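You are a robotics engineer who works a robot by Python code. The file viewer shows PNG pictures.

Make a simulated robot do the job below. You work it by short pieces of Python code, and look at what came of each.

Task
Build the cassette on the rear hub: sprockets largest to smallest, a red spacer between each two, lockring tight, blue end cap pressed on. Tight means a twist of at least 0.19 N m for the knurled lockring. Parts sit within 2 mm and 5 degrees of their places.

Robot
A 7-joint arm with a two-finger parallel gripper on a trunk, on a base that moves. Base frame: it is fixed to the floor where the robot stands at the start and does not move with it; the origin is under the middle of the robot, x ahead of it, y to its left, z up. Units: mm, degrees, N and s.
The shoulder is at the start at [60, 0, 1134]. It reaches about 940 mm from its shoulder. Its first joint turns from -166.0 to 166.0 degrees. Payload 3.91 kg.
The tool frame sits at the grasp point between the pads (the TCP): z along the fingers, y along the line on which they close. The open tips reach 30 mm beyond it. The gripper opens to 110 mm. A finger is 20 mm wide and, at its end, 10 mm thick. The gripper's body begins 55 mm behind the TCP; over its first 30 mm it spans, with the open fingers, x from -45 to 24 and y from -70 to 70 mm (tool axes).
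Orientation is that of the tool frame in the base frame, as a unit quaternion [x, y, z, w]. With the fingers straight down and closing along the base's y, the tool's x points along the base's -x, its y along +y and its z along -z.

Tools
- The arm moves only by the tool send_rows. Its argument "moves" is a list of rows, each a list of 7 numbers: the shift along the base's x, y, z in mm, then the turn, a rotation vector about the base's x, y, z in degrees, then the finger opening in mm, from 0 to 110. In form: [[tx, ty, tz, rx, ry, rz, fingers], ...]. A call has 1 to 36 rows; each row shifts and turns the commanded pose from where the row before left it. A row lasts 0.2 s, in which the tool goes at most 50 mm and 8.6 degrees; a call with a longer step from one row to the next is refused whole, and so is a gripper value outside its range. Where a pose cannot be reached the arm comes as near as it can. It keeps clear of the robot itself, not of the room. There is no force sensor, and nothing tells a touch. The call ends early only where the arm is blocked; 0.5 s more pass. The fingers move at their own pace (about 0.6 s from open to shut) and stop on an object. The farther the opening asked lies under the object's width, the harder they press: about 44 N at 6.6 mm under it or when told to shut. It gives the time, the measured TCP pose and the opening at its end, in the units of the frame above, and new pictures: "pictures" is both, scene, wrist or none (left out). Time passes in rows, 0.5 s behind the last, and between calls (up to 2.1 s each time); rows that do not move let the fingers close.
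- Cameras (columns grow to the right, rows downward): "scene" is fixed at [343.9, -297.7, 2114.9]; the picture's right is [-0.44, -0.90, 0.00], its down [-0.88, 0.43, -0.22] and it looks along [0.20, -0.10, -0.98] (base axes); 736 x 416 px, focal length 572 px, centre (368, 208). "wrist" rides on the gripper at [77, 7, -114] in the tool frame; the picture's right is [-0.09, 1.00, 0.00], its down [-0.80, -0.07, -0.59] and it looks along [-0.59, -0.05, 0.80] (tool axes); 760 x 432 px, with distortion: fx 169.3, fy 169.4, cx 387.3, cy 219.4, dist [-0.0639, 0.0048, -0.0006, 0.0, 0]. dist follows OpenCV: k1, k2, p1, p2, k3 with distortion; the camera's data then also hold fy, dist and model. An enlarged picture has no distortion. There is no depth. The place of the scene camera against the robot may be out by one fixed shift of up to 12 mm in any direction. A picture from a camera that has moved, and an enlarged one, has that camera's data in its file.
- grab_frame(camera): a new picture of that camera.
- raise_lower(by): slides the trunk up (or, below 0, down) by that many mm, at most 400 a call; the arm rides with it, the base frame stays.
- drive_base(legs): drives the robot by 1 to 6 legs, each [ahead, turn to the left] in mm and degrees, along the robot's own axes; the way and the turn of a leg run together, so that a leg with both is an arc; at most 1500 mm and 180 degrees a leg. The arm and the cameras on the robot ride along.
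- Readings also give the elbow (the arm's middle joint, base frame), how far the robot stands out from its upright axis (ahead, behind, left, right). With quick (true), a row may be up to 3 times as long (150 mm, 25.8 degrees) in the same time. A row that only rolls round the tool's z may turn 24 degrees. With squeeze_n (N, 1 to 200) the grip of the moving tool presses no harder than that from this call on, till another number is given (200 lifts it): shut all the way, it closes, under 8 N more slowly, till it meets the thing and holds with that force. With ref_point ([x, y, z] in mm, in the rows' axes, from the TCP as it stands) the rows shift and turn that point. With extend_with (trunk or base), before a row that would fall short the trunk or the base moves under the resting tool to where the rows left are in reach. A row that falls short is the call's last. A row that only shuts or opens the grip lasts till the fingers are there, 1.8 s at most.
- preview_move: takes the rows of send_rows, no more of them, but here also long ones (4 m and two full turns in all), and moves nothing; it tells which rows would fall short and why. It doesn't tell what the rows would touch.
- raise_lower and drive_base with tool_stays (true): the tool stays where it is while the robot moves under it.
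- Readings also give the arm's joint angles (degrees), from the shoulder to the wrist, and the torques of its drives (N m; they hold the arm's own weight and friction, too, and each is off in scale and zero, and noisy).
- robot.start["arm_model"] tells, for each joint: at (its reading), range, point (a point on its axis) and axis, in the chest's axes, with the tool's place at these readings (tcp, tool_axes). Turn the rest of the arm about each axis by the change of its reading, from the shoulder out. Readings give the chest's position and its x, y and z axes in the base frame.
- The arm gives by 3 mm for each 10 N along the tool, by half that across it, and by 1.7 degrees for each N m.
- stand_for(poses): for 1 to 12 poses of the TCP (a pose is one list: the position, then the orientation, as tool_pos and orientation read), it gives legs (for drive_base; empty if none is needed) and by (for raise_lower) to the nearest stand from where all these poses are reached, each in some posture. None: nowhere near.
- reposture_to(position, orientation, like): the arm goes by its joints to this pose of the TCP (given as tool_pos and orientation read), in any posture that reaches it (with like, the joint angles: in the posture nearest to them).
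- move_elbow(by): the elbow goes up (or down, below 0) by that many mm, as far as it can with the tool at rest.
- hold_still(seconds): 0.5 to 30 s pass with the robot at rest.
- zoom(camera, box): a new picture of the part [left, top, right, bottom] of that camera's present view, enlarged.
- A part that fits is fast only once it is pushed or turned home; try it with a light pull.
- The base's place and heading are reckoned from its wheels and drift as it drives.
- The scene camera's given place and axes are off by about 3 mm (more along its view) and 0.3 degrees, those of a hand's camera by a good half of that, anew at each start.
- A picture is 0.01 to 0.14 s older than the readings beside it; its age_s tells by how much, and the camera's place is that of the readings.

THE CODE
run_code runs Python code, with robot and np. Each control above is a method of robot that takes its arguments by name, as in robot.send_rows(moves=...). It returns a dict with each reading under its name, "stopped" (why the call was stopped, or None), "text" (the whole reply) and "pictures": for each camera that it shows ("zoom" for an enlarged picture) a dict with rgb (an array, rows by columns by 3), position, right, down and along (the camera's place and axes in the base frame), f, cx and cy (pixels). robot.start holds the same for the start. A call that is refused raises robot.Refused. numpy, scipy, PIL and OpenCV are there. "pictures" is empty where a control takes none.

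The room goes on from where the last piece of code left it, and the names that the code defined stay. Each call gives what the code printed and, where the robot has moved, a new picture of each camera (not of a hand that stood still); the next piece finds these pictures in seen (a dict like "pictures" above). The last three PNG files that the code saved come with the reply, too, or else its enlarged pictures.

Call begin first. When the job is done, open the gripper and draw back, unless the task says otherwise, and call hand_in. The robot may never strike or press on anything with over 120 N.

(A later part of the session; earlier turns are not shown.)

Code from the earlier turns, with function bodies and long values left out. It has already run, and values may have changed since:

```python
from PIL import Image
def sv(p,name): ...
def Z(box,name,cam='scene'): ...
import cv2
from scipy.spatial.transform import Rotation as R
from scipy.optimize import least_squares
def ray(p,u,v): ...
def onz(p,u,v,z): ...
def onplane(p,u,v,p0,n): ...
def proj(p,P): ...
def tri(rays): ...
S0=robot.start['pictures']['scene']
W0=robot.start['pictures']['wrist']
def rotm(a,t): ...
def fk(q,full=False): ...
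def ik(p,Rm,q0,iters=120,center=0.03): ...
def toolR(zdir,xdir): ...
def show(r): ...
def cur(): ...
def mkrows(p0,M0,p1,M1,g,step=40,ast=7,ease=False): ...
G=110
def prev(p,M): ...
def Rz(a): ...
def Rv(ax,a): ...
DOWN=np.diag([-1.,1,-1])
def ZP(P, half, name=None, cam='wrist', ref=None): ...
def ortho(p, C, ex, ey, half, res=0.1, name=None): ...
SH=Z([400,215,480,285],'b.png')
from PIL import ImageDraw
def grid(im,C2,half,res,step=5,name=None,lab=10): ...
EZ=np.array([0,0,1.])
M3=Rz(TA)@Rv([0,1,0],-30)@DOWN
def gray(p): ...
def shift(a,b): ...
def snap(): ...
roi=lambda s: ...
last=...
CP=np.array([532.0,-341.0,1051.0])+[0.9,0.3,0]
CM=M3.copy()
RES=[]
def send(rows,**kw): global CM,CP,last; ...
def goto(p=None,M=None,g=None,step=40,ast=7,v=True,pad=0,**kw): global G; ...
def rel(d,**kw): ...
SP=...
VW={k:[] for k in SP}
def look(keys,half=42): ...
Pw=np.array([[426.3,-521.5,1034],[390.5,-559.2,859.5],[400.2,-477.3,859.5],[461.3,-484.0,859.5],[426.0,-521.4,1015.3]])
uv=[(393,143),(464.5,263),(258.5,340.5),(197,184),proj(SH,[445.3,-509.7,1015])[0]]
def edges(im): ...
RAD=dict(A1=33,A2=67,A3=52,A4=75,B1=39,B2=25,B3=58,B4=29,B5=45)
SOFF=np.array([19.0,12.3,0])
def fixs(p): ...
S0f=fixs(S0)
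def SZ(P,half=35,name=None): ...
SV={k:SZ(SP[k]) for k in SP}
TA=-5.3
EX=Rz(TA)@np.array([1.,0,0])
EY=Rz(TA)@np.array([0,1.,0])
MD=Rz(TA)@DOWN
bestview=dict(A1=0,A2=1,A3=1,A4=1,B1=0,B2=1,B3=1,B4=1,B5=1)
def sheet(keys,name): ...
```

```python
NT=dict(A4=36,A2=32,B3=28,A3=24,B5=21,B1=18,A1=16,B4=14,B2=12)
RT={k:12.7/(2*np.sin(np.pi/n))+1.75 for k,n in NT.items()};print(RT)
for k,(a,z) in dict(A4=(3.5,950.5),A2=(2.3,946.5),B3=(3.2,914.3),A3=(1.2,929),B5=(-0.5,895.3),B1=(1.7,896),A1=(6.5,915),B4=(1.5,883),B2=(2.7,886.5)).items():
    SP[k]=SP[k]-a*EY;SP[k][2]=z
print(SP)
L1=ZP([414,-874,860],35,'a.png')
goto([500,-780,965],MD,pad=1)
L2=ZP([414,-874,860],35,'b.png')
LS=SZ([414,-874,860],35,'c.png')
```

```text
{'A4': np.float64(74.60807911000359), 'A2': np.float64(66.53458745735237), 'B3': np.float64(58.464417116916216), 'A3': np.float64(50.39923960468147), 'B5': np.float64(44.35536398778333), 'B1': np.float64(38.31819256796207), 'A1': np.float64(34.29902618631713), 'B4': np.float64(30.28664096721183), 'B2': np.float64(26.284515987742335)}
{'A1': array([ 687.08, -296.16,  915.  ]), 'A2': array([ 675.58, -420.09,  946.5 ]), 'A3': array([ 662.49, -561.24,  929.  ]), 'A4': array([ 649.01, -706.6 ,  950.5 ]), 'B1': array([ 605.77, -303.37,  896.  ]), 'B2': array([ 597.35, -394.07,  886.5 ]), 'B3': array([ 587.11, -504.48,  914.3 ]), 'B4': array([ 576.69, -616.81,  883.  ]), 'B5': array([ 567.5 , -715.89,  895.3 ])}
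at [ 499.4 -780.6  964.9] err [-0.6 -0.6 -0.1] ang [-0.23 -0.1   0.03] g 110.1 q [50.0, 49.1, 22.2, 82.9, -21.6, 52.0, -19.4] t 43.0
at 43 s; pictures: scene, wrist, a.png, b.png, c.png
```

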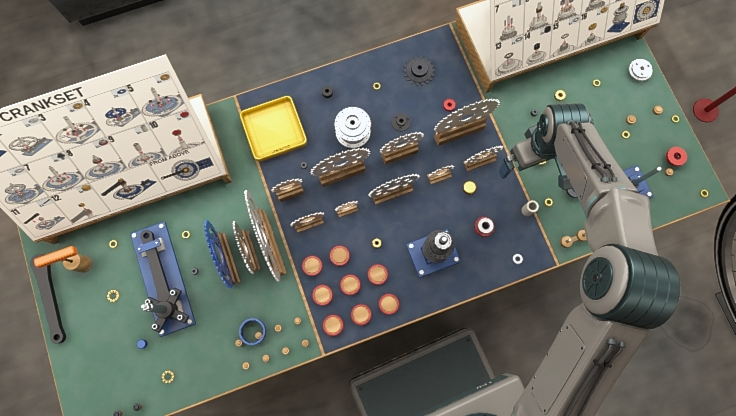

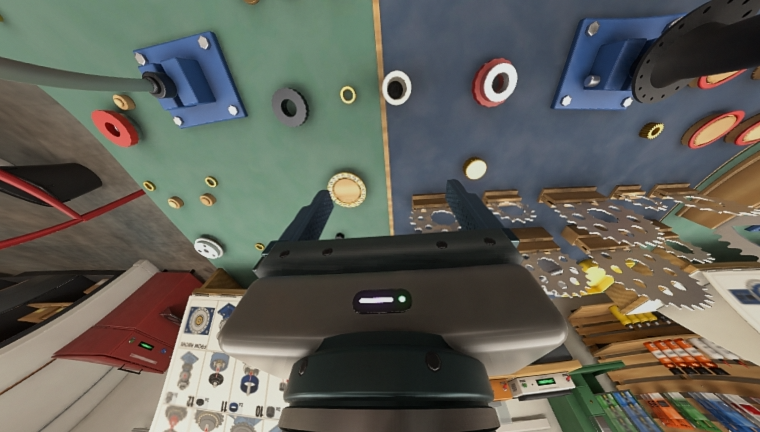

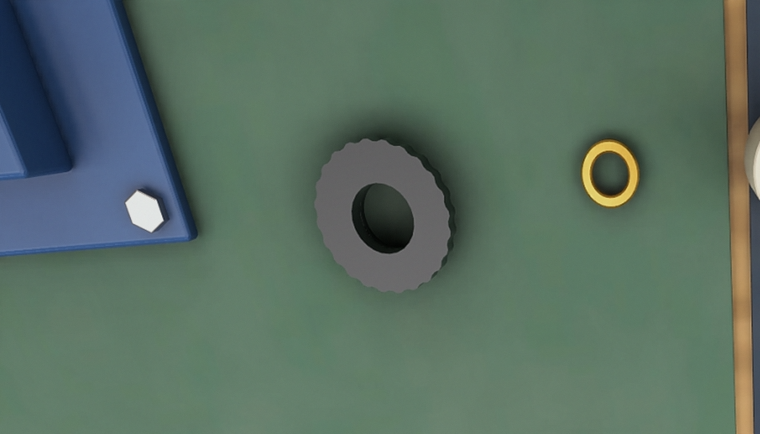

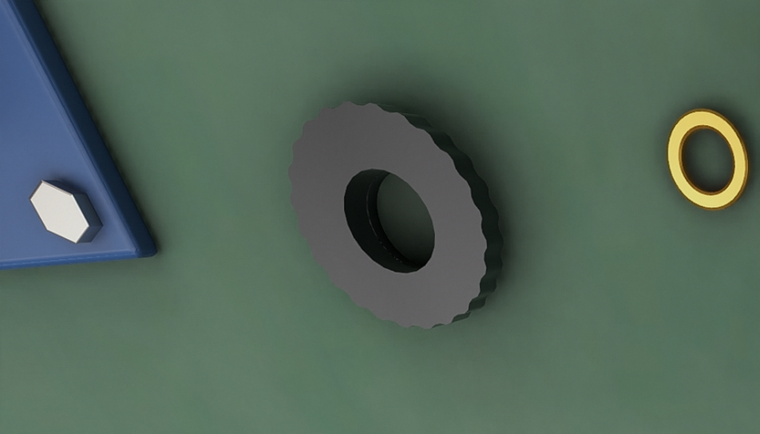

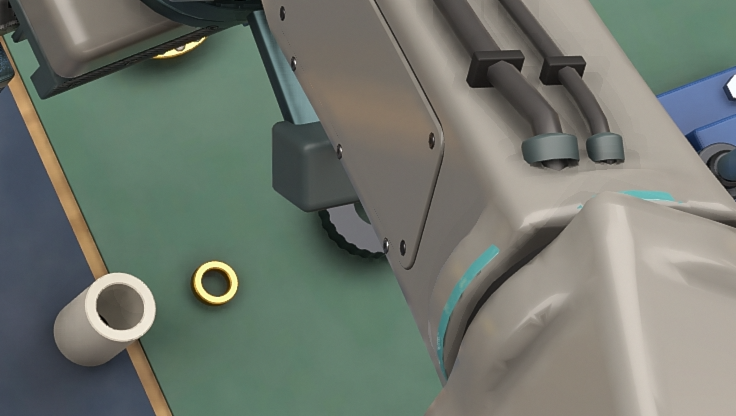

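```python
goto([490,-700,1100],MD)
def tcam(p,r=None):
    r=r or last
    t=np.array(r['tool_pos']);M=R.from_quat(r['orientation']).as_matrix()
    return M.T@(p['position']-t),M.T@p['right'],M.T@p['down'],M.T@p['along']
w=robot.grab_frame(camera='wrist')['pictures']['wrist']
np.set_printoptions(precision=4);print(tcam(w));print(tcam(W0,robot.start));np.set_printoptions(precision=2)
TC=tcam(W0,robot.start)
def intool(p):
    q=dict(p);q['position'],q['right'],q['down'],q['along']=TC;return q
def fing(name):
    p=intool(robot.zoom(camera='wrist',box=[290,150,480,258])['pictures']['zoom'])
    im=ortho(p,[10,0,-10],[0,1,0],[0,0,1],(75,50),0.125);im=(255*(im/255.)**0.5).astype(np.uint8)
    grid(im,(0,-10),(75,50),0.125,name=name);return p
goto(g=60,pad=2);F60=fing('a.png')
goto(g=0,pad=2);F0=fing('b.png')
goto(g=20,pad=2);F20=Z([325,160,452,232],'c.png','wrist')
```

```text
at [ 489.4 -699.3 1100.7] err [-0.6  0.7  0.7] ang [-0.23 -0.1   0.03] g 110.1 q [48.3, 31.4, 25.8, 90.5, -15.2, 61.4, -16.4] t 44.2
(array([  76.4547,    6.9382, -113.895 ]), array([-0.0873,  0.9961,  0.0006]), array([-0.8019, -0.0698, -0.5934]), array([-0.5911, -0.0523,  0.8049]))
(array([  78.3,    8. , -113.8]), array([-0.0887,  0.996 ,  0.0004]), array([-0.8004, -0.071 , -0.5954]), array([-0.593 , -0.0532,  0.8035]))
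at [ 489.3 -699.8 1100.1] err [-0.7  0.2  0.1] ang [-0.11  0.01  0.03] g 59.7 q [48.4, 31.4, 25.8, 90.6, -15.2, 61.4, -16.5] t 45.3
at [ 489.4 -699.9 1100. ] err [-0.6  0.1  0. ] ang [-0.11  0.01  0.03] g 0.0 q [48.4, 31.5, 25.8, 90.6, -15.2, 61.4, -16.5] t 46.5
at [ 489.5 -700.  1099.9] err [-0.5 -0.  -0.1] ang [-0.11  0.01  0.03] g 19.9 q [48.4, 31.5, 25.8, 90.5, -15.2, 61.3, -16.5] t 47.5
at 48 s; pictures: scene, wrist, a.png, b.png, c.png
```

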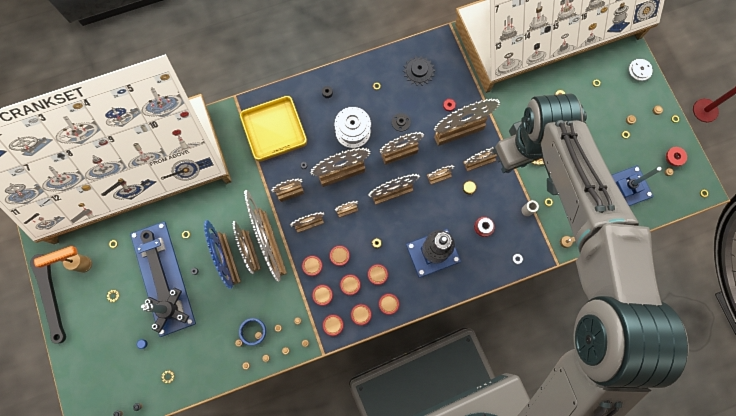

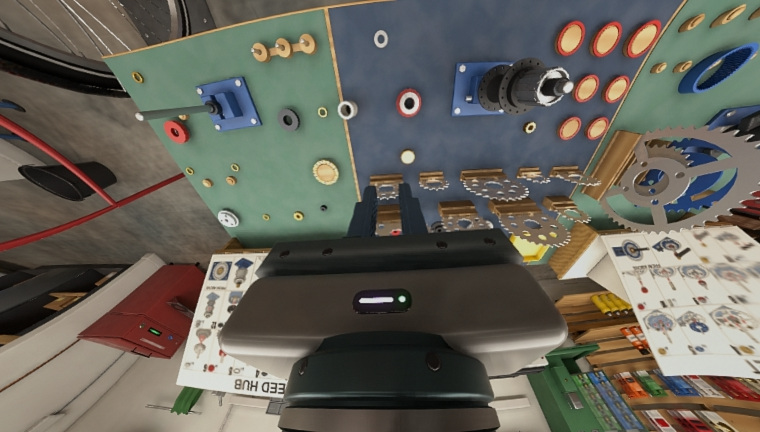

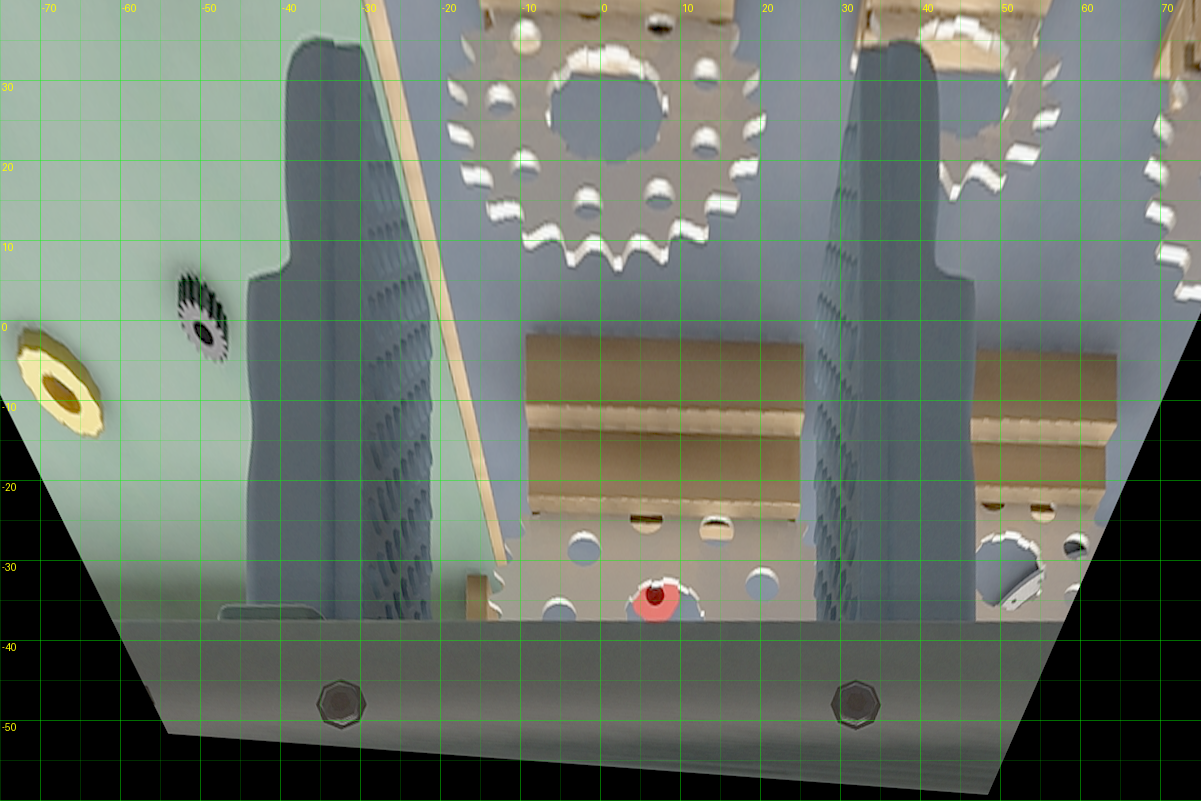

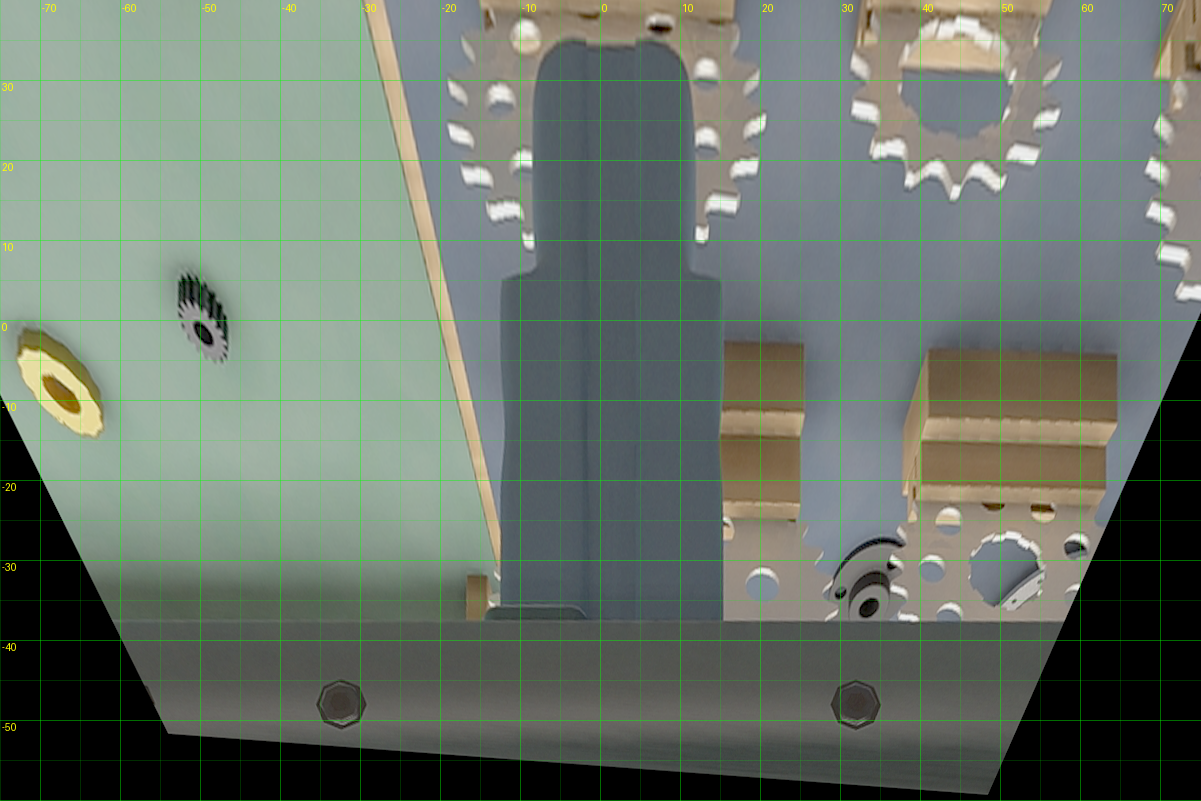

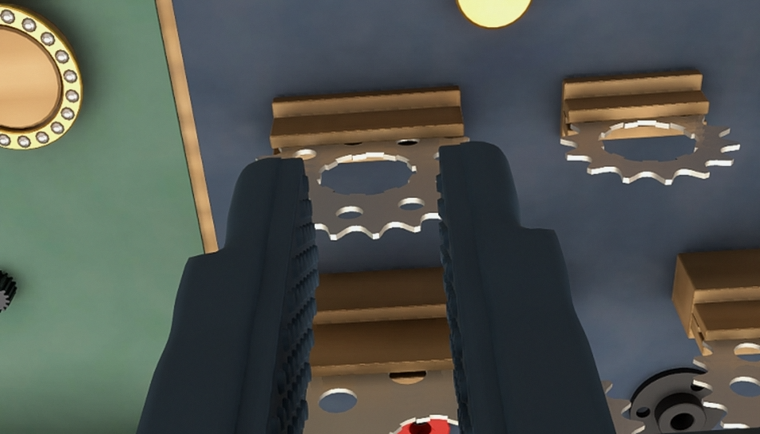

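```python
def wz(box):return robot.zoom(camera='wrist',box=box)['pictures']['zoom']
hubT=np.array([426.3,-521.5,1034])
ref=robot.grab_frame(camera='wrist')['pictures']['wrist']
Pt=np.array([523.,-664,862])
s0=ZP([428,-650,880],36,'a.png',ref=ref)
u,v=proj(ref,[428,-650,880])[0];box=[u-36*760/432,v-36,u+36*760/432,v+36]
o=lambda s:cv2.cvtColor(ortho(dict(s0,rgb=s['rgb']),[428,-650,872],[1,0,0],[0,1,0],28,0.2),cv2.COLOR_RGB2GRAY).astype(np.float32)
s0=wz(box);p0=cur()[0];c0=CP.copy()
for d in [[1,0,0]]*3+[[0,1,0]]*3+[[-1,0,0]]*3+[[0,-1,0]]*3:
    rel(d,v=False);s=wz(box)
    sh=shift(o(s0),o(s))*0.2
    print(CP-c0,'tcp',cur()[0]-p0,'cam',s['position']-s0['position'],'img',np.array([-sh[0],sh[1]]),(s['along']-s0['along'])*350)
```

```text
[1. 0. 0.] tcp [1.3 0.8 1.6] cam [2.3 1.1 2. ] img [1.47 0.59] [-0.73  0.53 -0.6 ]
[2. 0. 0.] tcp [2.2 1.4 0.8] cam [3.2 0.4 0.5] img [2.46 0.24] [0.32 0.63 0.14]
[3. 0. 0.] tcp [ 3.7  1.5 -0.3] cam [ 3.7  0.4 -0.1] img [3.93 0.73] [-0.32  0.   -0.25]
[3. 1. 0.] tcp [3.9 1.9 2. ] cam [4.3 2.5 2.4] img [3.54 1.89] [0.07 0.   0.07]
[3. 2. 0.] tcp [4.1 1.7 1.7] cam [4.5 2.3 2.2] img [3.64 1.86] [-0.03  0.14 -0.03]
[3. 3. 0.] tcp [3.9 2.  1.6] cam [5.9 3.5 1.4] img [3.99 2.88] [-0.03  0.35 -0.07]
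[2. 3. 0.] tcp [2.4 4.1 1.9] cam [4.8 4.  1.6] img [3.27 3.24] [0.11 0.18 0.03]
[1. 3. 0.] tcp [1.5 3.6 2. ] cam [4.4 5.8 2. ] img [2.42 3.61] [-0.14  0.21 -0.11]
[0. 3. 0.] tcp [1.1 4.6 1. ] cam [2.1 2.5 2.6] img [0.88 3.15] [0.42 0.91 0.17]
[0. 2. 0.] tcp [1.2 1.5 1.5] cam [2.2 1.8 1.1] img [1.09 1.47] [-0.14 -0.35 -0.03]
[0. 1. 0.] tcp [1.1 1.7 1.5] cam [2.1 2.  1.1] img [0.98 1.5 ] [-0.1  -0.42 -0.03]
[0. 0. 0.] tcp [0.6 1.3 2.4] cam [1.2 1.1 1. ] img [0.56 0.5 ] [0.18 0.   0.14]
at 53 s; pictures: scene, wrist, a.png
```

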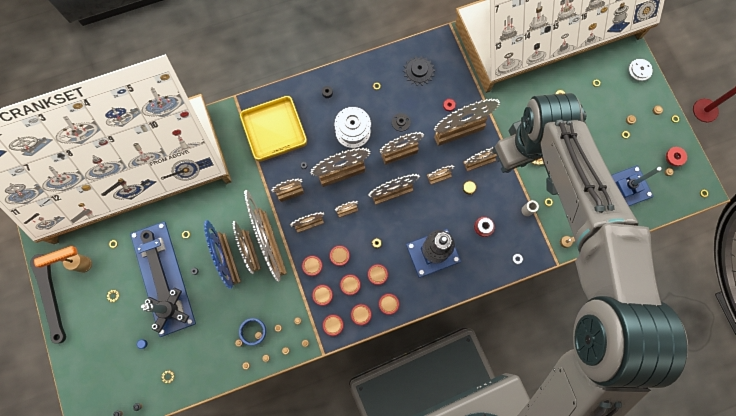

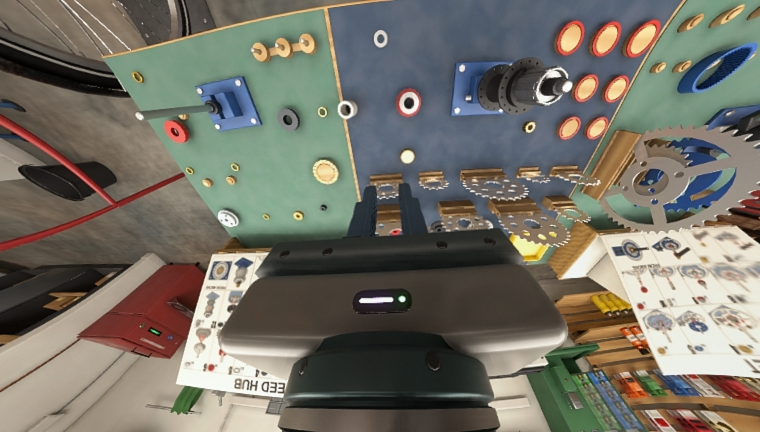

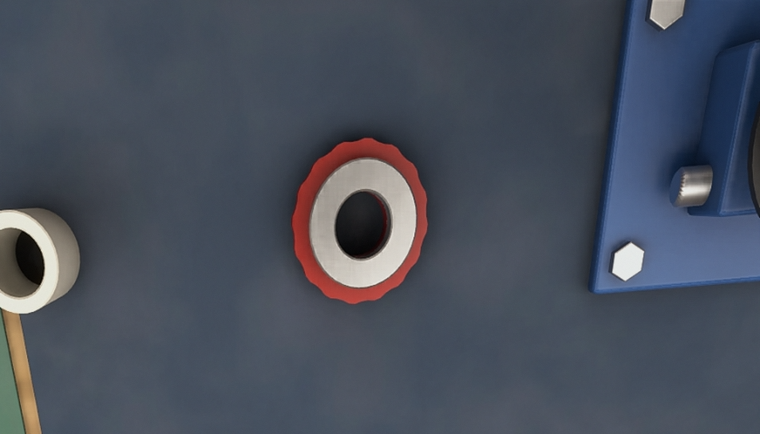

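```python
print(np.mean(RES,0),np.std(RES,0))
def on3(a,b):
    a=np.array(a,float);a/=np.linalg.norm(a);b=np.array(b,float);b-=a*(a@b);b/=np.linalg.norm(b);return a,b
_al,_ri=on3([-0.592,-0.0527,0.8042],[-0.088,0.996,0.0005]);_dn=np.cross(_al,_ri);print(_dn)
TC=(np.array([75.2,6.3,-112.1]),_ri,_dn,_al)
def wfix(p):
    q=dict(p);q['position']=CP+CM@TC[0];q['right']=CM@TC[1];q['down']=CM@TC[2];q['along']=CM@TC[3];q['CP']=CP.copy();q['CM']=CM.copy();return q
WREF={k:v for k,v in W0.items() if k!='rgb'}
def WZ(P,half=36,name=None):
    u,v=proj(wfix(WREF),P)[0];W,H=760,432
    box=[max(0,u-half*W/H),max(0,v-half),min(W,u+half*W/H),min(H,v+half)]
    p=wfix(robot.zoom(camera='wrist',box=[float(b) for b in box])['pictures']['zoom'])
    if name:sv(p,name)
    return p
HUB=np.array([427.,-521.8,0])
def chest():
    return np.array(last['chest position']),np.array(last['chest axes']).T
def ikw(p,M,q0=None):
    c,A=chest();q0=last['joint angles'] if q0 is None else q0
    q,e,a=ik(A.T@(np.array(p)-c),A.T@M,q0)
    el=c+A@fk(q,True)[2][3]
    return q,round(e,1),round(a,1),el
def pickM(lean,sx=-1):
    z=-EZ*np.cos(np.radians(lean))-EY*np.sin(np.radians(lean));return toolR(z,sx*EY)
def placeM(az,sy=-1,pitch=0):
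    z=np.array([np.cos(np.radians(az))*np.cos(np.radians(pitch)),np.sin(np.radians(az))*np.cos(np.radians(pitch)),-np.sin(np.radians(pitch))])
    return toolR(z,np.cross([0,0,sy],z))
for sx in (-1,1):
  for lean in (0,20):
    M=pickM(lean,sx);print('pick',sx,lean,ikw(SP['A4']-M[:,2]*75+[0,0,100],M,[20,30,0,80,0,60,0]))
  for az in (-46.1,-66.1,-86.1):
    M=placeM(az,sx)
    for rr in (50,75):print('place',sx,az,rr,ikw(HUB+[0,0,1005]-M[:,2]*rr,M,[-50,37,-41,123,-40,50,90*-sx]))
```

```text
[-0.22  0.55  0.72 -0.13  0.01  0.01] [0.7  0.96 0.98 0.05 0.04 0.09]
[-0.8  -0.07 -0.59]
pick -1 0 (array([  30.43,   56.01,   21.33,   39.89,  -17.6 ,   86.2 , -104.75]), np.float64(0.0), np.float64(0.0), array([ 322.69, -575.34, 1317.8 ]))
pick -1 20 (array([ 20.58,  48.27,  10.96,  56.02, -28.96,  74.11, -93.8 ]), np.float64(0.0), np.float64(0.0), array([ 321.31, -519.18, 1359.76]))
place -1 -46.1 50 (array([ -57.14,   60.77,  -34.22,  147.  , -111.97,   68.41,  123.3 ]), np.float64(30.6), np.float64(4.0), array([ 257.16, -133.62, 1292.83]))
place -1 -46.1 75 (array([ -64.06,   61.62,  -34.37,  147.  , -106.56,   64.88,  123.28]), np.float64(43.1), np.float64(5.5), array([ 224.43, -107.  , 1287.74]))
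place -1 -66.1 50 (array([-68.91,  65.23, -45.75, 137.71, -77.65,  47.48,  92.48]), np.float64(0.0), np.float64(0.0), array([ 206.93,  -88.17, 1269.82]))
place -1 -66.1 75 (array([-71.9 ,  63.75, -44.01, 137.71, -72.63,  49.59,  89.15]), np.float64(0.0), np.float64(0.0), array([ 188.4 ,  -82.44, 1278.26]))
place -1 -86.1 50 (array([-60.16,  63.07, -42.89, 122.63, -52.66,  59.68,  66.96]), np.float64(0.0), np.float64(0.0), array([ 248.91, -121.04, 1281.96]))
place -1 -86.1 75 (array([-62.75,  62.89, -42.33, 121.25, -49.3 ,  62.11,  64.69]), np.float64(0.0), np.float64(0.0), array([ 235.58, -111.88, 1282.85]))
pick 1 0 (array([ 19.86,  55.11, -10.15,  39.97,   8.33,  85.4 ,  65.78]), np.float64(0.0), np.float64(0.0), array([ 340.06, -537.96, 1321.38]))
pick 1 20 (array([  4.11,  49.78, -24.91,  56.07,  -0.29,  70.65,  72.48]), np.float64(0.0), np.float64(0.0), array([ 343.92, -456.95, 1353.74]))
place 1 -46.1 50 (array([ -66.83,   67.73,  -42.67,  147.  , -112.52,   57.48,  -51.7 ]), np.float64(32.7), np.float64(4.0), array([ 219.55,  -88.45, 1252.85]))
place 1 -46.1 75 (array([ -72.33,   67.42,  -41.37,  147.  , -106.88,   55.33,  -53.44]), np.float64(45.7), np.float64(5.5), array([ 187.98,  -72.49, 1254.24]))
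place 1 -66.1 50 (array([-66.03,  62.74, -42.72, 137.69, -79.43,  51.25, -86.51]), np.float64(0.0), np.float64(0.0), array([ 218.66, -101.47, 1283.94]))
place 1 -66.1 75 (array([-68.17,  60.8 , -40.11, 137.7 , -75.05,  54.13, -89.16]), np.float64(0.0), np.float64(0.0), array([ 204.14,  -98.56, 1294.71]))
place 1 -86.1 50 (array([ -52.95,   58.08,  -34.25,  122.62,  -59.12,   66.8 , -107.63]), np.float64(0.0), np.float64(0.0), array([ 271.14, -156.46, 1308.94]))
place 1 -86.1 75 (array([ -54.96,   57.69,  -32.92,  121.24,  -56.24,   69.4 , -109.24]), np.float64(0.0), np.float64(0.0), array([ 261.22, -148.65, 1310.85]))
at 53 s; pictures: none, as the robot has not moved
```

```python
CP=CP+np.array([-0.2,0.5,0.6]);CM=Rv([1,0,0],-0.13)@CM;RES=[]
vp=[[530,-300,1052],[530,-400,1052],[530,-490,1062],[520,-600,1062],[510,-700,1052]]
vi=dict(A1=[0,1],A2=[0,1,2],B1=[0,1],B2=[0,1,2],B3=[1,2,3],A3=[1,2,3,4],B4=[2,3,4],A4=[3,4],B5=[3,4])
M3b=Rv([1,0,0],-0.13)@M3
for k in VW:
    for p,i in zip(VW[k],vi[k]):
        c=np.array(vp[i])+[-0.2,0.5,0.6]
        p['position']=c+M3b@TC[0];p['right']=M3b@TC[1];p['down']=M3b@TC[2];p['along']=M3b@TC[3]
k='A4';M=pickM(20)
goto([560,-680,1130],M,g=30)
goto(SP[k]-M[:,2]*(RT[k]+30+12),M,pad=1)
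E=WZ(SP[k]-M[:,2]*(RT[k]-25),50,'a.png')
```

```text
at [ 559.  -678.7 1130.6] err [-1.   1.3  0.6] ang [-0.12  0.01  0.2 ] g 30.0 q [41.8, 36.7, 36.4, 82.5, -43.8, 69.4, -82.6] t 56.2
at [ 651.  -667.4 1057.3] err [-1.69 -0.52 -2.78] ang [ 0.11 -0.11  0.05] g 30.0 q [30.7, 53.4, 33.4, 63.2, -48.8, 72.9, -80.6] t 57.5
at 57 s; pictures: scene, wrist, a.png
```

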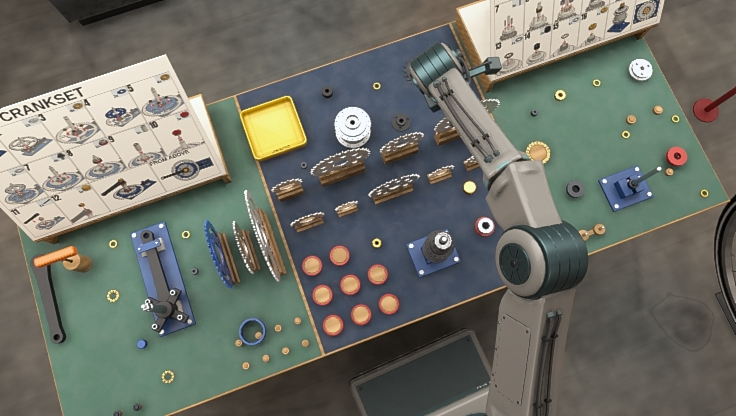

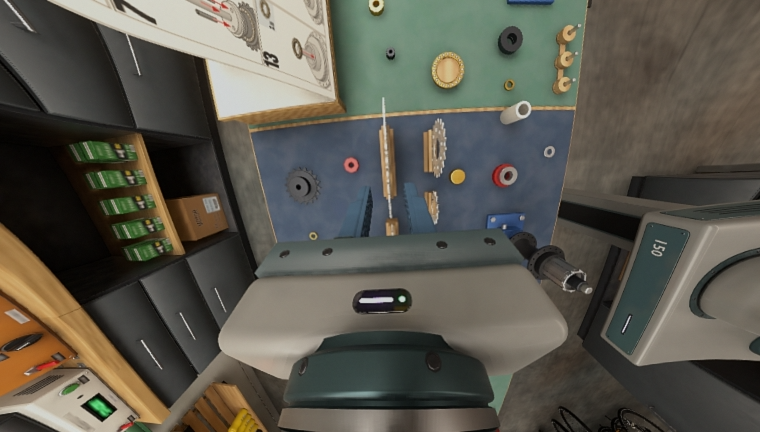

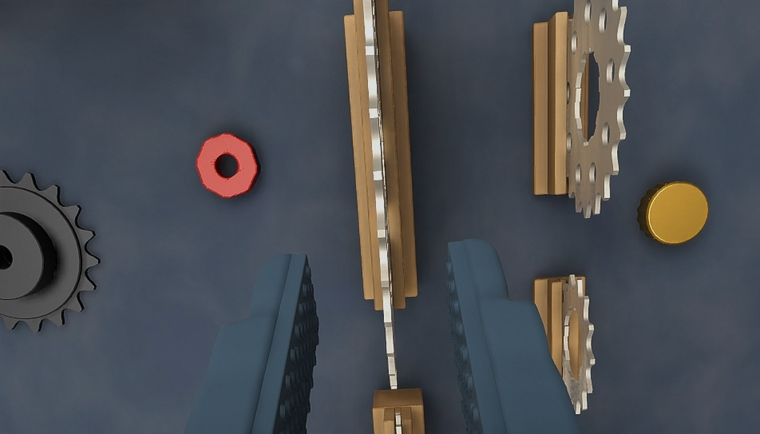

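```python
def unroll(p,C,e0,e90,n,Rr,th,w=8,res=0.08,name=None,N=None,sc=None):
    # columns: angle th (deg), rows: offset along n (up positive)
    ths=np.radians(np.linspace(th[0],th[1],1200));a=np.arange(w,-w-1e-6,-res)
    T,A=np.meshgrid(ths,a)
    P=np.array(C)+Rr*(np.cos(T)[...,None]*e0+np.sin(T)[...,None]*e90)+A[...,None]*n
    uv=proj(p,P.reshape(-1,3)).reshape(T.shape+(2,)).astype(np.float32)
    im=cv2.remap(p['rgb'],uv[...,0]-PO,uv[...,1]-PO,cv2.INTER_CUBIC)
    I=Image.fromarray(im);d=ImageDraw.Draw(I,'RGBA')
    for y in range(-int(w),int(w)+1):
        v=(w-y)/res
        if y%2==0:d.line([(0,v),(1200,v)],fill=(0,255,0,140 if y==0 else 50));d.text((2,v),str(y),fill=(255,255,0))
    if N:
        for j in range(-N,N):
            t=j*360/N;u=(t-th[0])/(th[1]-th[0])*1199
            if 0<=u<1200:d.line([(u,0),(u,(w-2)/res)],fill=(255,0,0,200));d.text((u+2,2),'%.0f'%t,fill=(255,255,0))
    if name:I.save(name)
    return np.array(I)
PO=0.5
def edgeview(k,name='a.png'):
    M=CM;E=WZ(SP[k]-M[:,2]*RT[k]*0.5,max(36,RT[k]*0.95))
    a=unroll(E,SP[k],-EY,EZ,EX,RT[k],(0,160),N=NT[k])
    Image.fromarray(np.vstack([a,cv2.resize(E['rgb'],(1200,686))])).save(name);return E
E=edgeview('A4')
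```

```text
at 57 s; pictures: a.png
```

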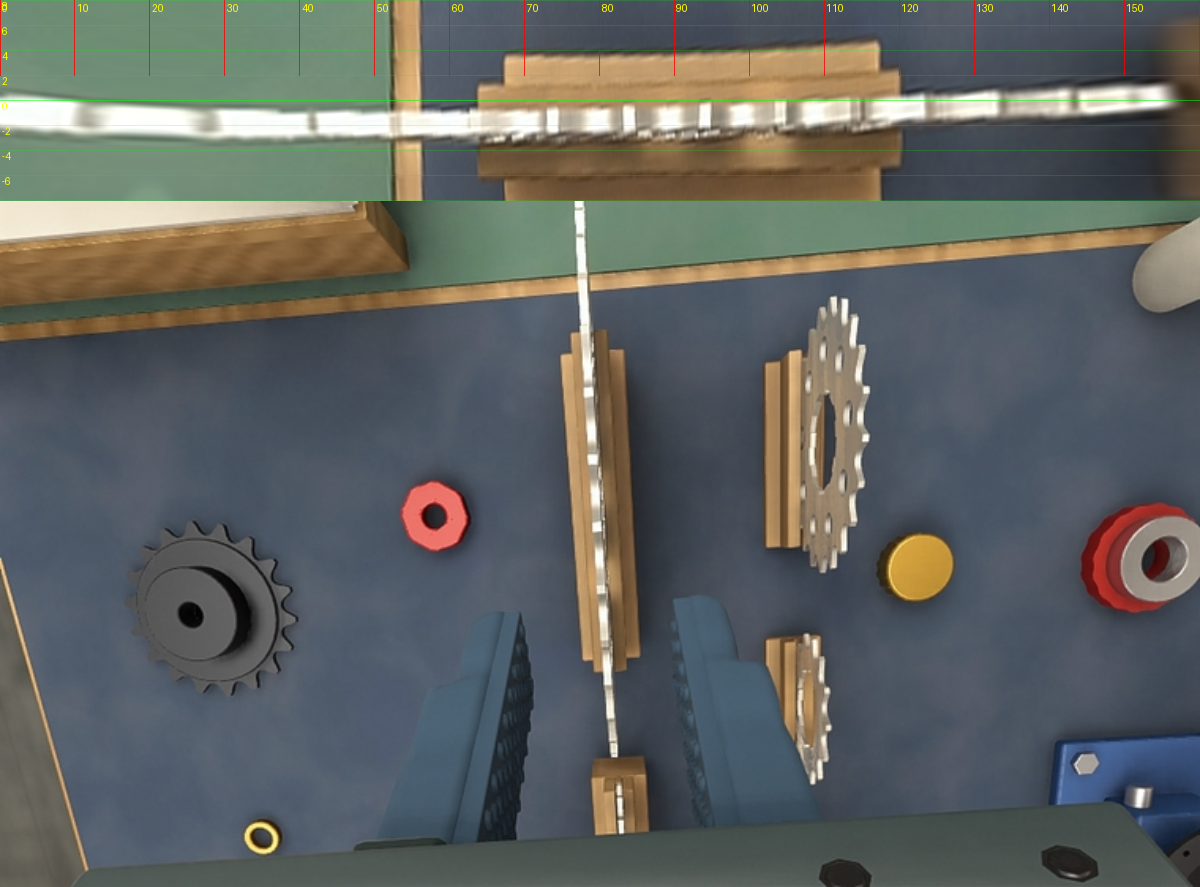

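```python
SP[k]=SP[k]-0.8*EX-1.3*EY
goto(SP[k]-M[:,2]*(45+30),M,step=12,pad=1)
goto(g=8,v=False);goto(g=0,pad=2);print(last['joint torques'])
rel([0,0,40],step=8);print(last['joint torques'])
rel([0,0,60],step=20)
E=WZ(CP+CM[:,2]*50,70,'a.png')
```

```text
at [ 648.7 -682.7 1020.9] err [-1.76 -0.43 -0.08] ang [ 0.11 -0.11  0.05] g 30.0 q [31.5, 56.0, 31.9, 64.2, -49.8, 69.0, -80.1] t 58.7
at [ 650.1 -683.  1020.9] err [-0.36 -0.73 -0.08] ang [ 0.1  -0.32 -0.24] g 1.7 q [31.5, 56.0, 31.8, 64.2, -49.8, 68.8, -79.8] t 60.3
[0.34, -23.53, 3.79, -6.43, -0.39, 0.34, -0.19]
at [ 650.2 -683.5 1063.1] err [-0.26 -1.23  2.12] ang [ 0.18 -0.05 -0.05] g 1.7 q [32.0, 54.0, 34.1, 61.5, -49.2, 73.5, -82.5] t 61.7
[-0.42, -25.01, 4.13, -7.88, -0.61, 0.06, 0.06]
at [ 649.4 -682.5 1121.9] err [-1.06 -0.23  0.92] ang [ 0.18 -0.05 -0.05] g 1.7 q [31.2, 51.2, 34.6, 56.2, -46.9, 79.9, -86.7] t 62.8
at 63 s; pictures: scene, wrist, a.png
```

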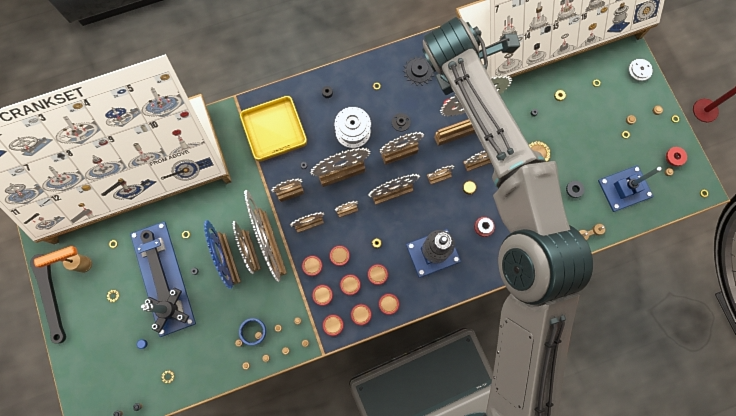

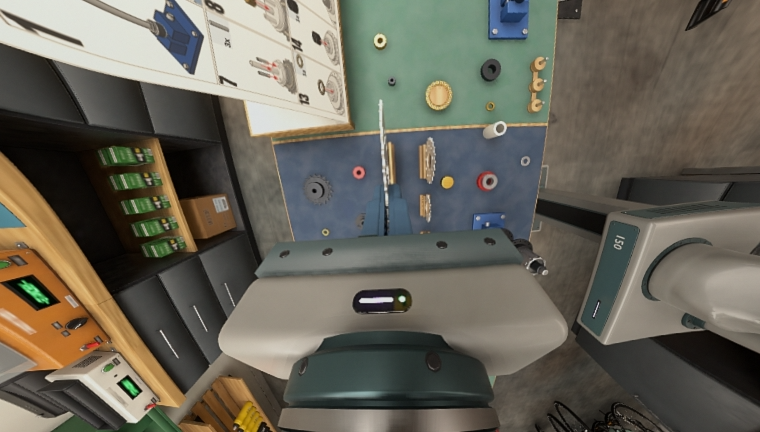

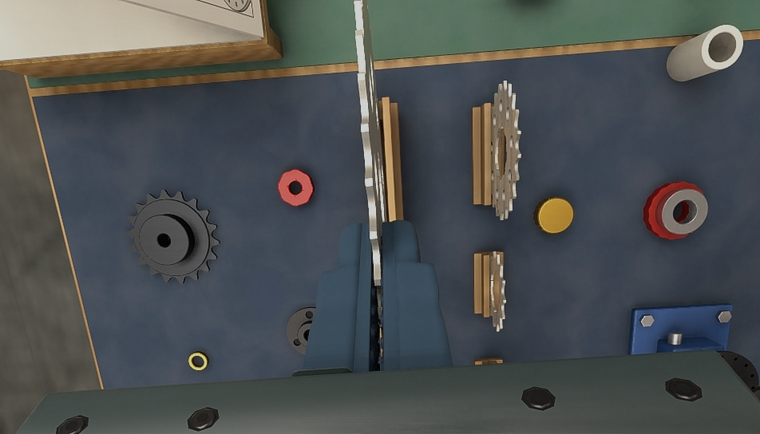

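```python
from scipy.spatial.transform import Slerp
MP=placeM(-66.1,-1)
def prevpath(wps):
    rows=[];p,M_=CP,CM
    for p1,M1 in wps:
        rows+=mkrows(p,M_,p1,M1,G,120,20);p,M_=np.array(p1,float),M1
    print(robot.preview_move(moves=[[float(x) for x in r] for r in rows])['text'])
def simpath(wps):
    p,M_=CP,CM;q=last['joint angles'];c,A=chest()
    for p1,M1 in wps:
        s=Slerp([0,1],R.from_matrix([M_,M1]))
        for t in np.linspace(0,1,7)[1:]:
            q,e,a=ik(A.T@(p+(np.array(p1)-p)*t-c),A.T@s(t).as_matrix(),q,iters=40,center=0.01);print(q.round(0),round(e,1),round(a,1))
        p,M_=np.array(p1,float),M1
W1=([560,-560,1170],CM);W2=(HUB+[0,0,1140]-MP[:,2]*75,MP)
simpath([W1,W2]);prevpath([W1,W2])
```

```text
[ 32.  47.  34.  64. -46.  78. -84.] 0.0 0.0
[ 32.  43.  34.  69. -44.  77. -81.] 0.0 0.0
[ 32.  39.  35.  75. -43.  76. -79.] 0.0 0.0
[ 32.  36.  35.  79. -41.  75. -77.] 0.0 0.0
[ 31.  32.  35.  83. -40.  74. -76.] 0.0 0.0
[ 31.  29.  35.  87. -38.  74. -74.] 0.0 0.0
[ 30.  19.  33. 103. -45.  58. -55.] 0.0 0.0
[ 24.  12.  30. 117. -59.  49. -28.] 0.0 0.0
[ 18.   8.  28. 128. -79.  52.   5.] 0.0 0.0
[ 11.  10.  29. 137. -91.  65.  33.] 0.0 0.0
[  3.  16.  29. 141. -94.  84.  55.] 0.0 0.0
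[ -8.  25.  24. 143. -90. 100.  76.] 0.0 0.0
every row is in reach
at 63 s; pictures: scene, wrist
```

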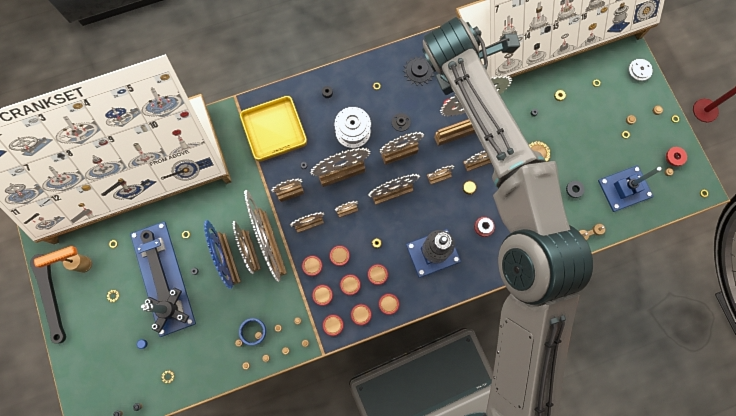

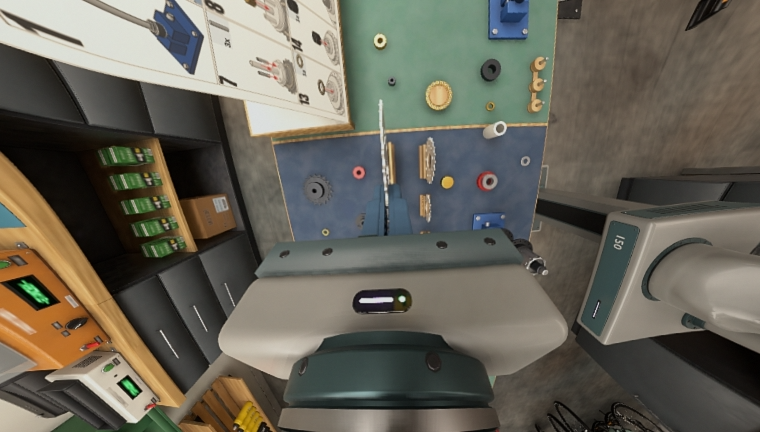

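```python
goto(*W1,step=25);goto(*W2,step=25,ast=5)
goto(HUB+[0,0,1060]-MP[:,2]*75,MP,step=20,pad=1);print(last['elbow'],last['joint torques'])
s=SZ(HUB+[0,0,1060],48,'a.png')
E=WZ(CP+CM[:,2]*70,60,'b.png')
```

```text
at [ 559.7 -557.9 1169.2] err [-0.3  2.1 -0.8] ang [ 0.18 -0.05 -0.05] g 1.7 q [34.1, 30.5, 40.4, 86.7, -40.5, 75.4, -72.6] t 64.7
at [ 397.  -454.  1140.7] err [ 0.39 -0.77  0.7 ] ang [-0.18  0.05 -0.15] g 1.7 q [-0.1, 26.4, 32.1, 142.4, -91.2, 104.0, 75.2] t 69.3
at [ 397.2 -451.9 1059.6] err [ 0.59  1.33 -0.4 ] ang [-0.27  0.11 -0.06] g 1.7 q [-14.4, 39.7, 16.1, 140.8, -90.3, 100.3, 89.1] t 70.7
[298.5, -340.7, 1403.7] [0.17, -14.93, 1.38, -1.48, 0.0, 1.65, 0.04]
at 71 s; pictures: scene, wrist, a.png, b.png
```

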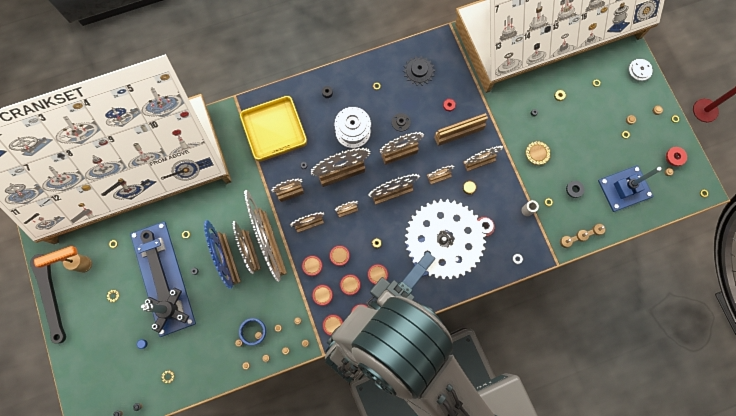

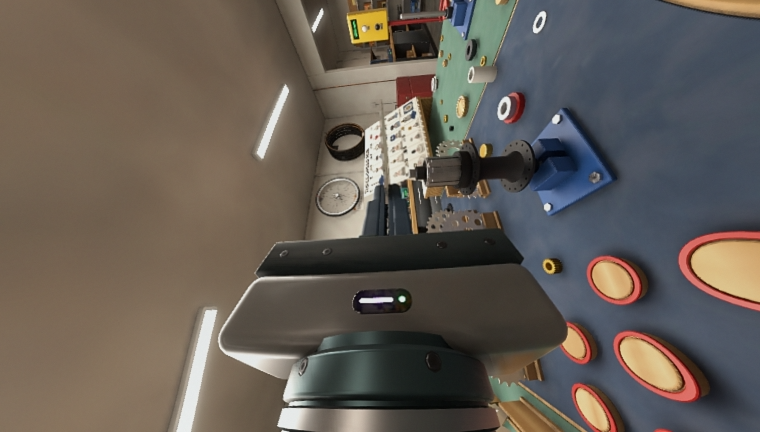

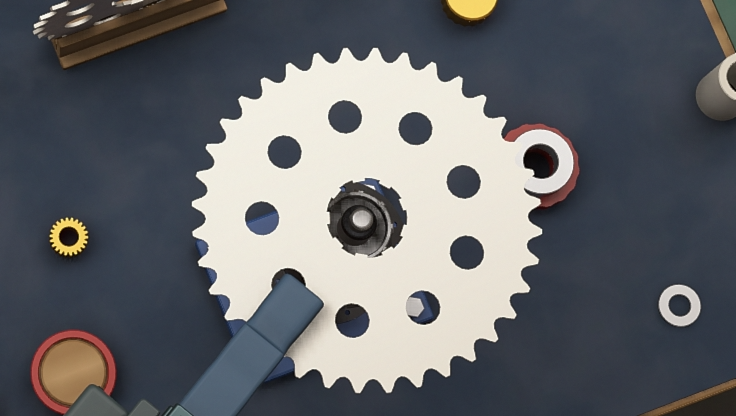

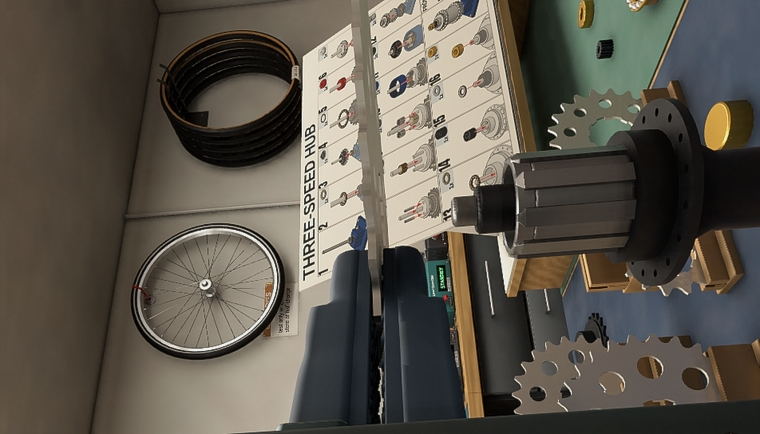

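```python
def samp(p,P,ch=None):
    uv=proj(p,P.reshape(-1,3)).reshape(P.shape[:-1]+(2,)).astype(np.float32)-PO
    im=p['rgb'].astype(np.float32) if ch is None else ch
    return cv2.remap(im,uv[...,0],uv[...,1],cv2.INTER_CUBIC)
def ortho(p,C,ex,ey,half,res=0.1,name=None):
    if np.isscalar(half):half=(half,half)
    xs=np.arange(-half[0],half[0]+1e-6,res);ys=np.arange(half[1],-half[1]-1e-6,-res)
    X,Y=np.meshgrid(xs,ys);P=np.array(C,float)+X[...,None]*np.array(ex,float)+Y[...,None]*np.array(ey,float)
    im=np.clip(samp(p,P),0,255).astype(np.uint8)
    if name:Image.fromarray(im).save(name)
    return im
def polar(p,C,r0,r1,n=360,dr=0.05,ch=None,e0=(1,0,0),e1=(0,1,0)):
    th=np.arange(n)*2*np.pi/n;rs=np.arange(r0,r1,dr);T,Rr=np.meshgrid(th,rs,indexing='ij')
    P=np.array(C,float)+(Rr*np.cos(T))[...,None]*np.array(e0,float)+(Rr*np.sin(T))[...,None]*np.array(e1,float)
    return th,rs,samp(p,P,ch)
def circfit(th,r,w=None,fs=0.15):
    f=lambda x:(x[0]+x[1]*np.cos(th)+x[2]*np.sin(th)-r)*(1 if w is None else w)
    s=least_squares(f,[np.median(r),0,0],loss='cauchy',f_scale=fs);return s.x,np.median(np.abs(f(s.x)))
def edgecirc(p,C,r0,r1,sign,ch=None,it=3,thm=None):
    C=np.array(C,float);ch=gray(p) if ch is None else ch
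    for i in range(it):
        th,rs,I=polar(p,C,r0,r1,ch=ch);g=cv2.GaussianBlur(np.gradient(I,axis=1),(0,0),2)*sign
        r=rs[g.argmax(1)];m=np.ones(len(th),bool) if thm is None else thm(np.degrees(th))
        x,e=circfit(th[m],r[m]);C[:2]+=x[1:]
    return C,x[0],e
SHf=fixs(SH)
print(edgecirc(SHf,[426.3,-522,1015.3],14.8,16.2,-1),edgecirc(SHf,[426.3,-522,1015.3],13.7,15,1))
HS=edgecirc(SHf,[426.3,-522,1015.3],13.7,15,1)[0]
th,rs,I=polar(SHf,HS,15.9,16.2,ch=gray(SHf));print('hub phase',np.degrees(np.angle((I.mean(1)*np.exp(9j*th)).sum()))/9)
def fitbore(s,C,name='a.png',ch=None):
    C=np.array(C,float);g=gray(s) if ch is None else ch
    for it in range(4):
        w=3.5 if it==0 else 1.8
        th,rs,I=polar(s,C,17-w,17+w+0.3,ch=g)
        # outermost dark->bright crossing
        hi=np.median(I[:,-3:]);thr=hi*0.72
        idx=np.array([np.nonzero(row<thr)[0].max() if (row<thr).any() else -1 for row in I])
        m=(idx>0)&(idx<len(rs)-2);r=rs[idx[m]];t=th[m]
        def f(x):return x[0]+x[1]*np.cos(t)+x[2]*np.sin(t)+x[4]*np.tanh(4*(np.cos(9*(t-x[3]))+x[5]))-r
        ph=np.angle(((r-np.median(r))*np.exp(9j*t)).sum())/9
        so=least_squares(f,[17,0,0,ph,0.7,0.1],loss='cauchy',f_scale=0.2);x=so.x;C[:2]+=x[1:3]
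    ph=(np.degrees(x[3])+20)%40-20
    im=ortho(s,C,[1,0,0],[0,1,0],24,0.06);I=Image.fromarray(im);d=ImageDraw.Draw(I)
    tt=np.linspace(0,2*np.pi,400);rr=x[0]+x[4]*np.tanh(4*(np.cos(9*(tt-x[3]))+x[5]))
    d.line(list(zip((24+rr*np.cos(tt))/0.06,(24-rr*np.sin(tt))/0.06)),fill=(255,0,0))
    if name:I.save(name)
    print('bore',C,'d',C[:2]-HS[:2],'groove phase %.2f r %.2f %.2f duty %.2f res %.3f n %d'%(ph,x[0]-x[4],x[0]+x[4],x[5],np.median(abs(so.fun)),m.sum()))
    return C,ph
s=SZ(HUB+[0,0,1060],35)
C,ph=fitbore(s,onz(s,367,218,1060)*0+[427,-521.8,1059])
E=WZ(CP+CM[:,2]*70,48)
a=unroll(E,C-[0,0,1],CM[:,2],CM[:,0],EZ,RT[k],(0,180))
d=E['position']-(HUB+[0,0,1030]);d[2]=0;d/=np.linalg.norm(d);ex=np.cross(EZ,d)
im=ortho(E,HUB+[0,0,1030],ex,EZ,(75,40),0.125);im=(255*(im/255.)**0.6).astype(np.uint8)
Image.fromarray(np.vstack([a,np.array(grid(im,(0,1030),(75,40),0.125))[:,:1200]])).save('b.png')
```

```text
(array([ 426.18, -522.1 , 1015.3 ]), np.float64(15.657619044432925), np.float64(0.008666531097880181)) (array([ 426.13, -522.01, 1015.3 ]), np.float64(14.29243924504437), np.float64(0.008568462806497479))
hub phase 4.637026253263386
bore [ 423.48 -519.53 1059.  ] d [-2.64  2.48] groove phase 4.54 r 16.06 17.46 duty 0.15 res 0.038 n 360
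at 71 s; pictures: a.png, b.png
```

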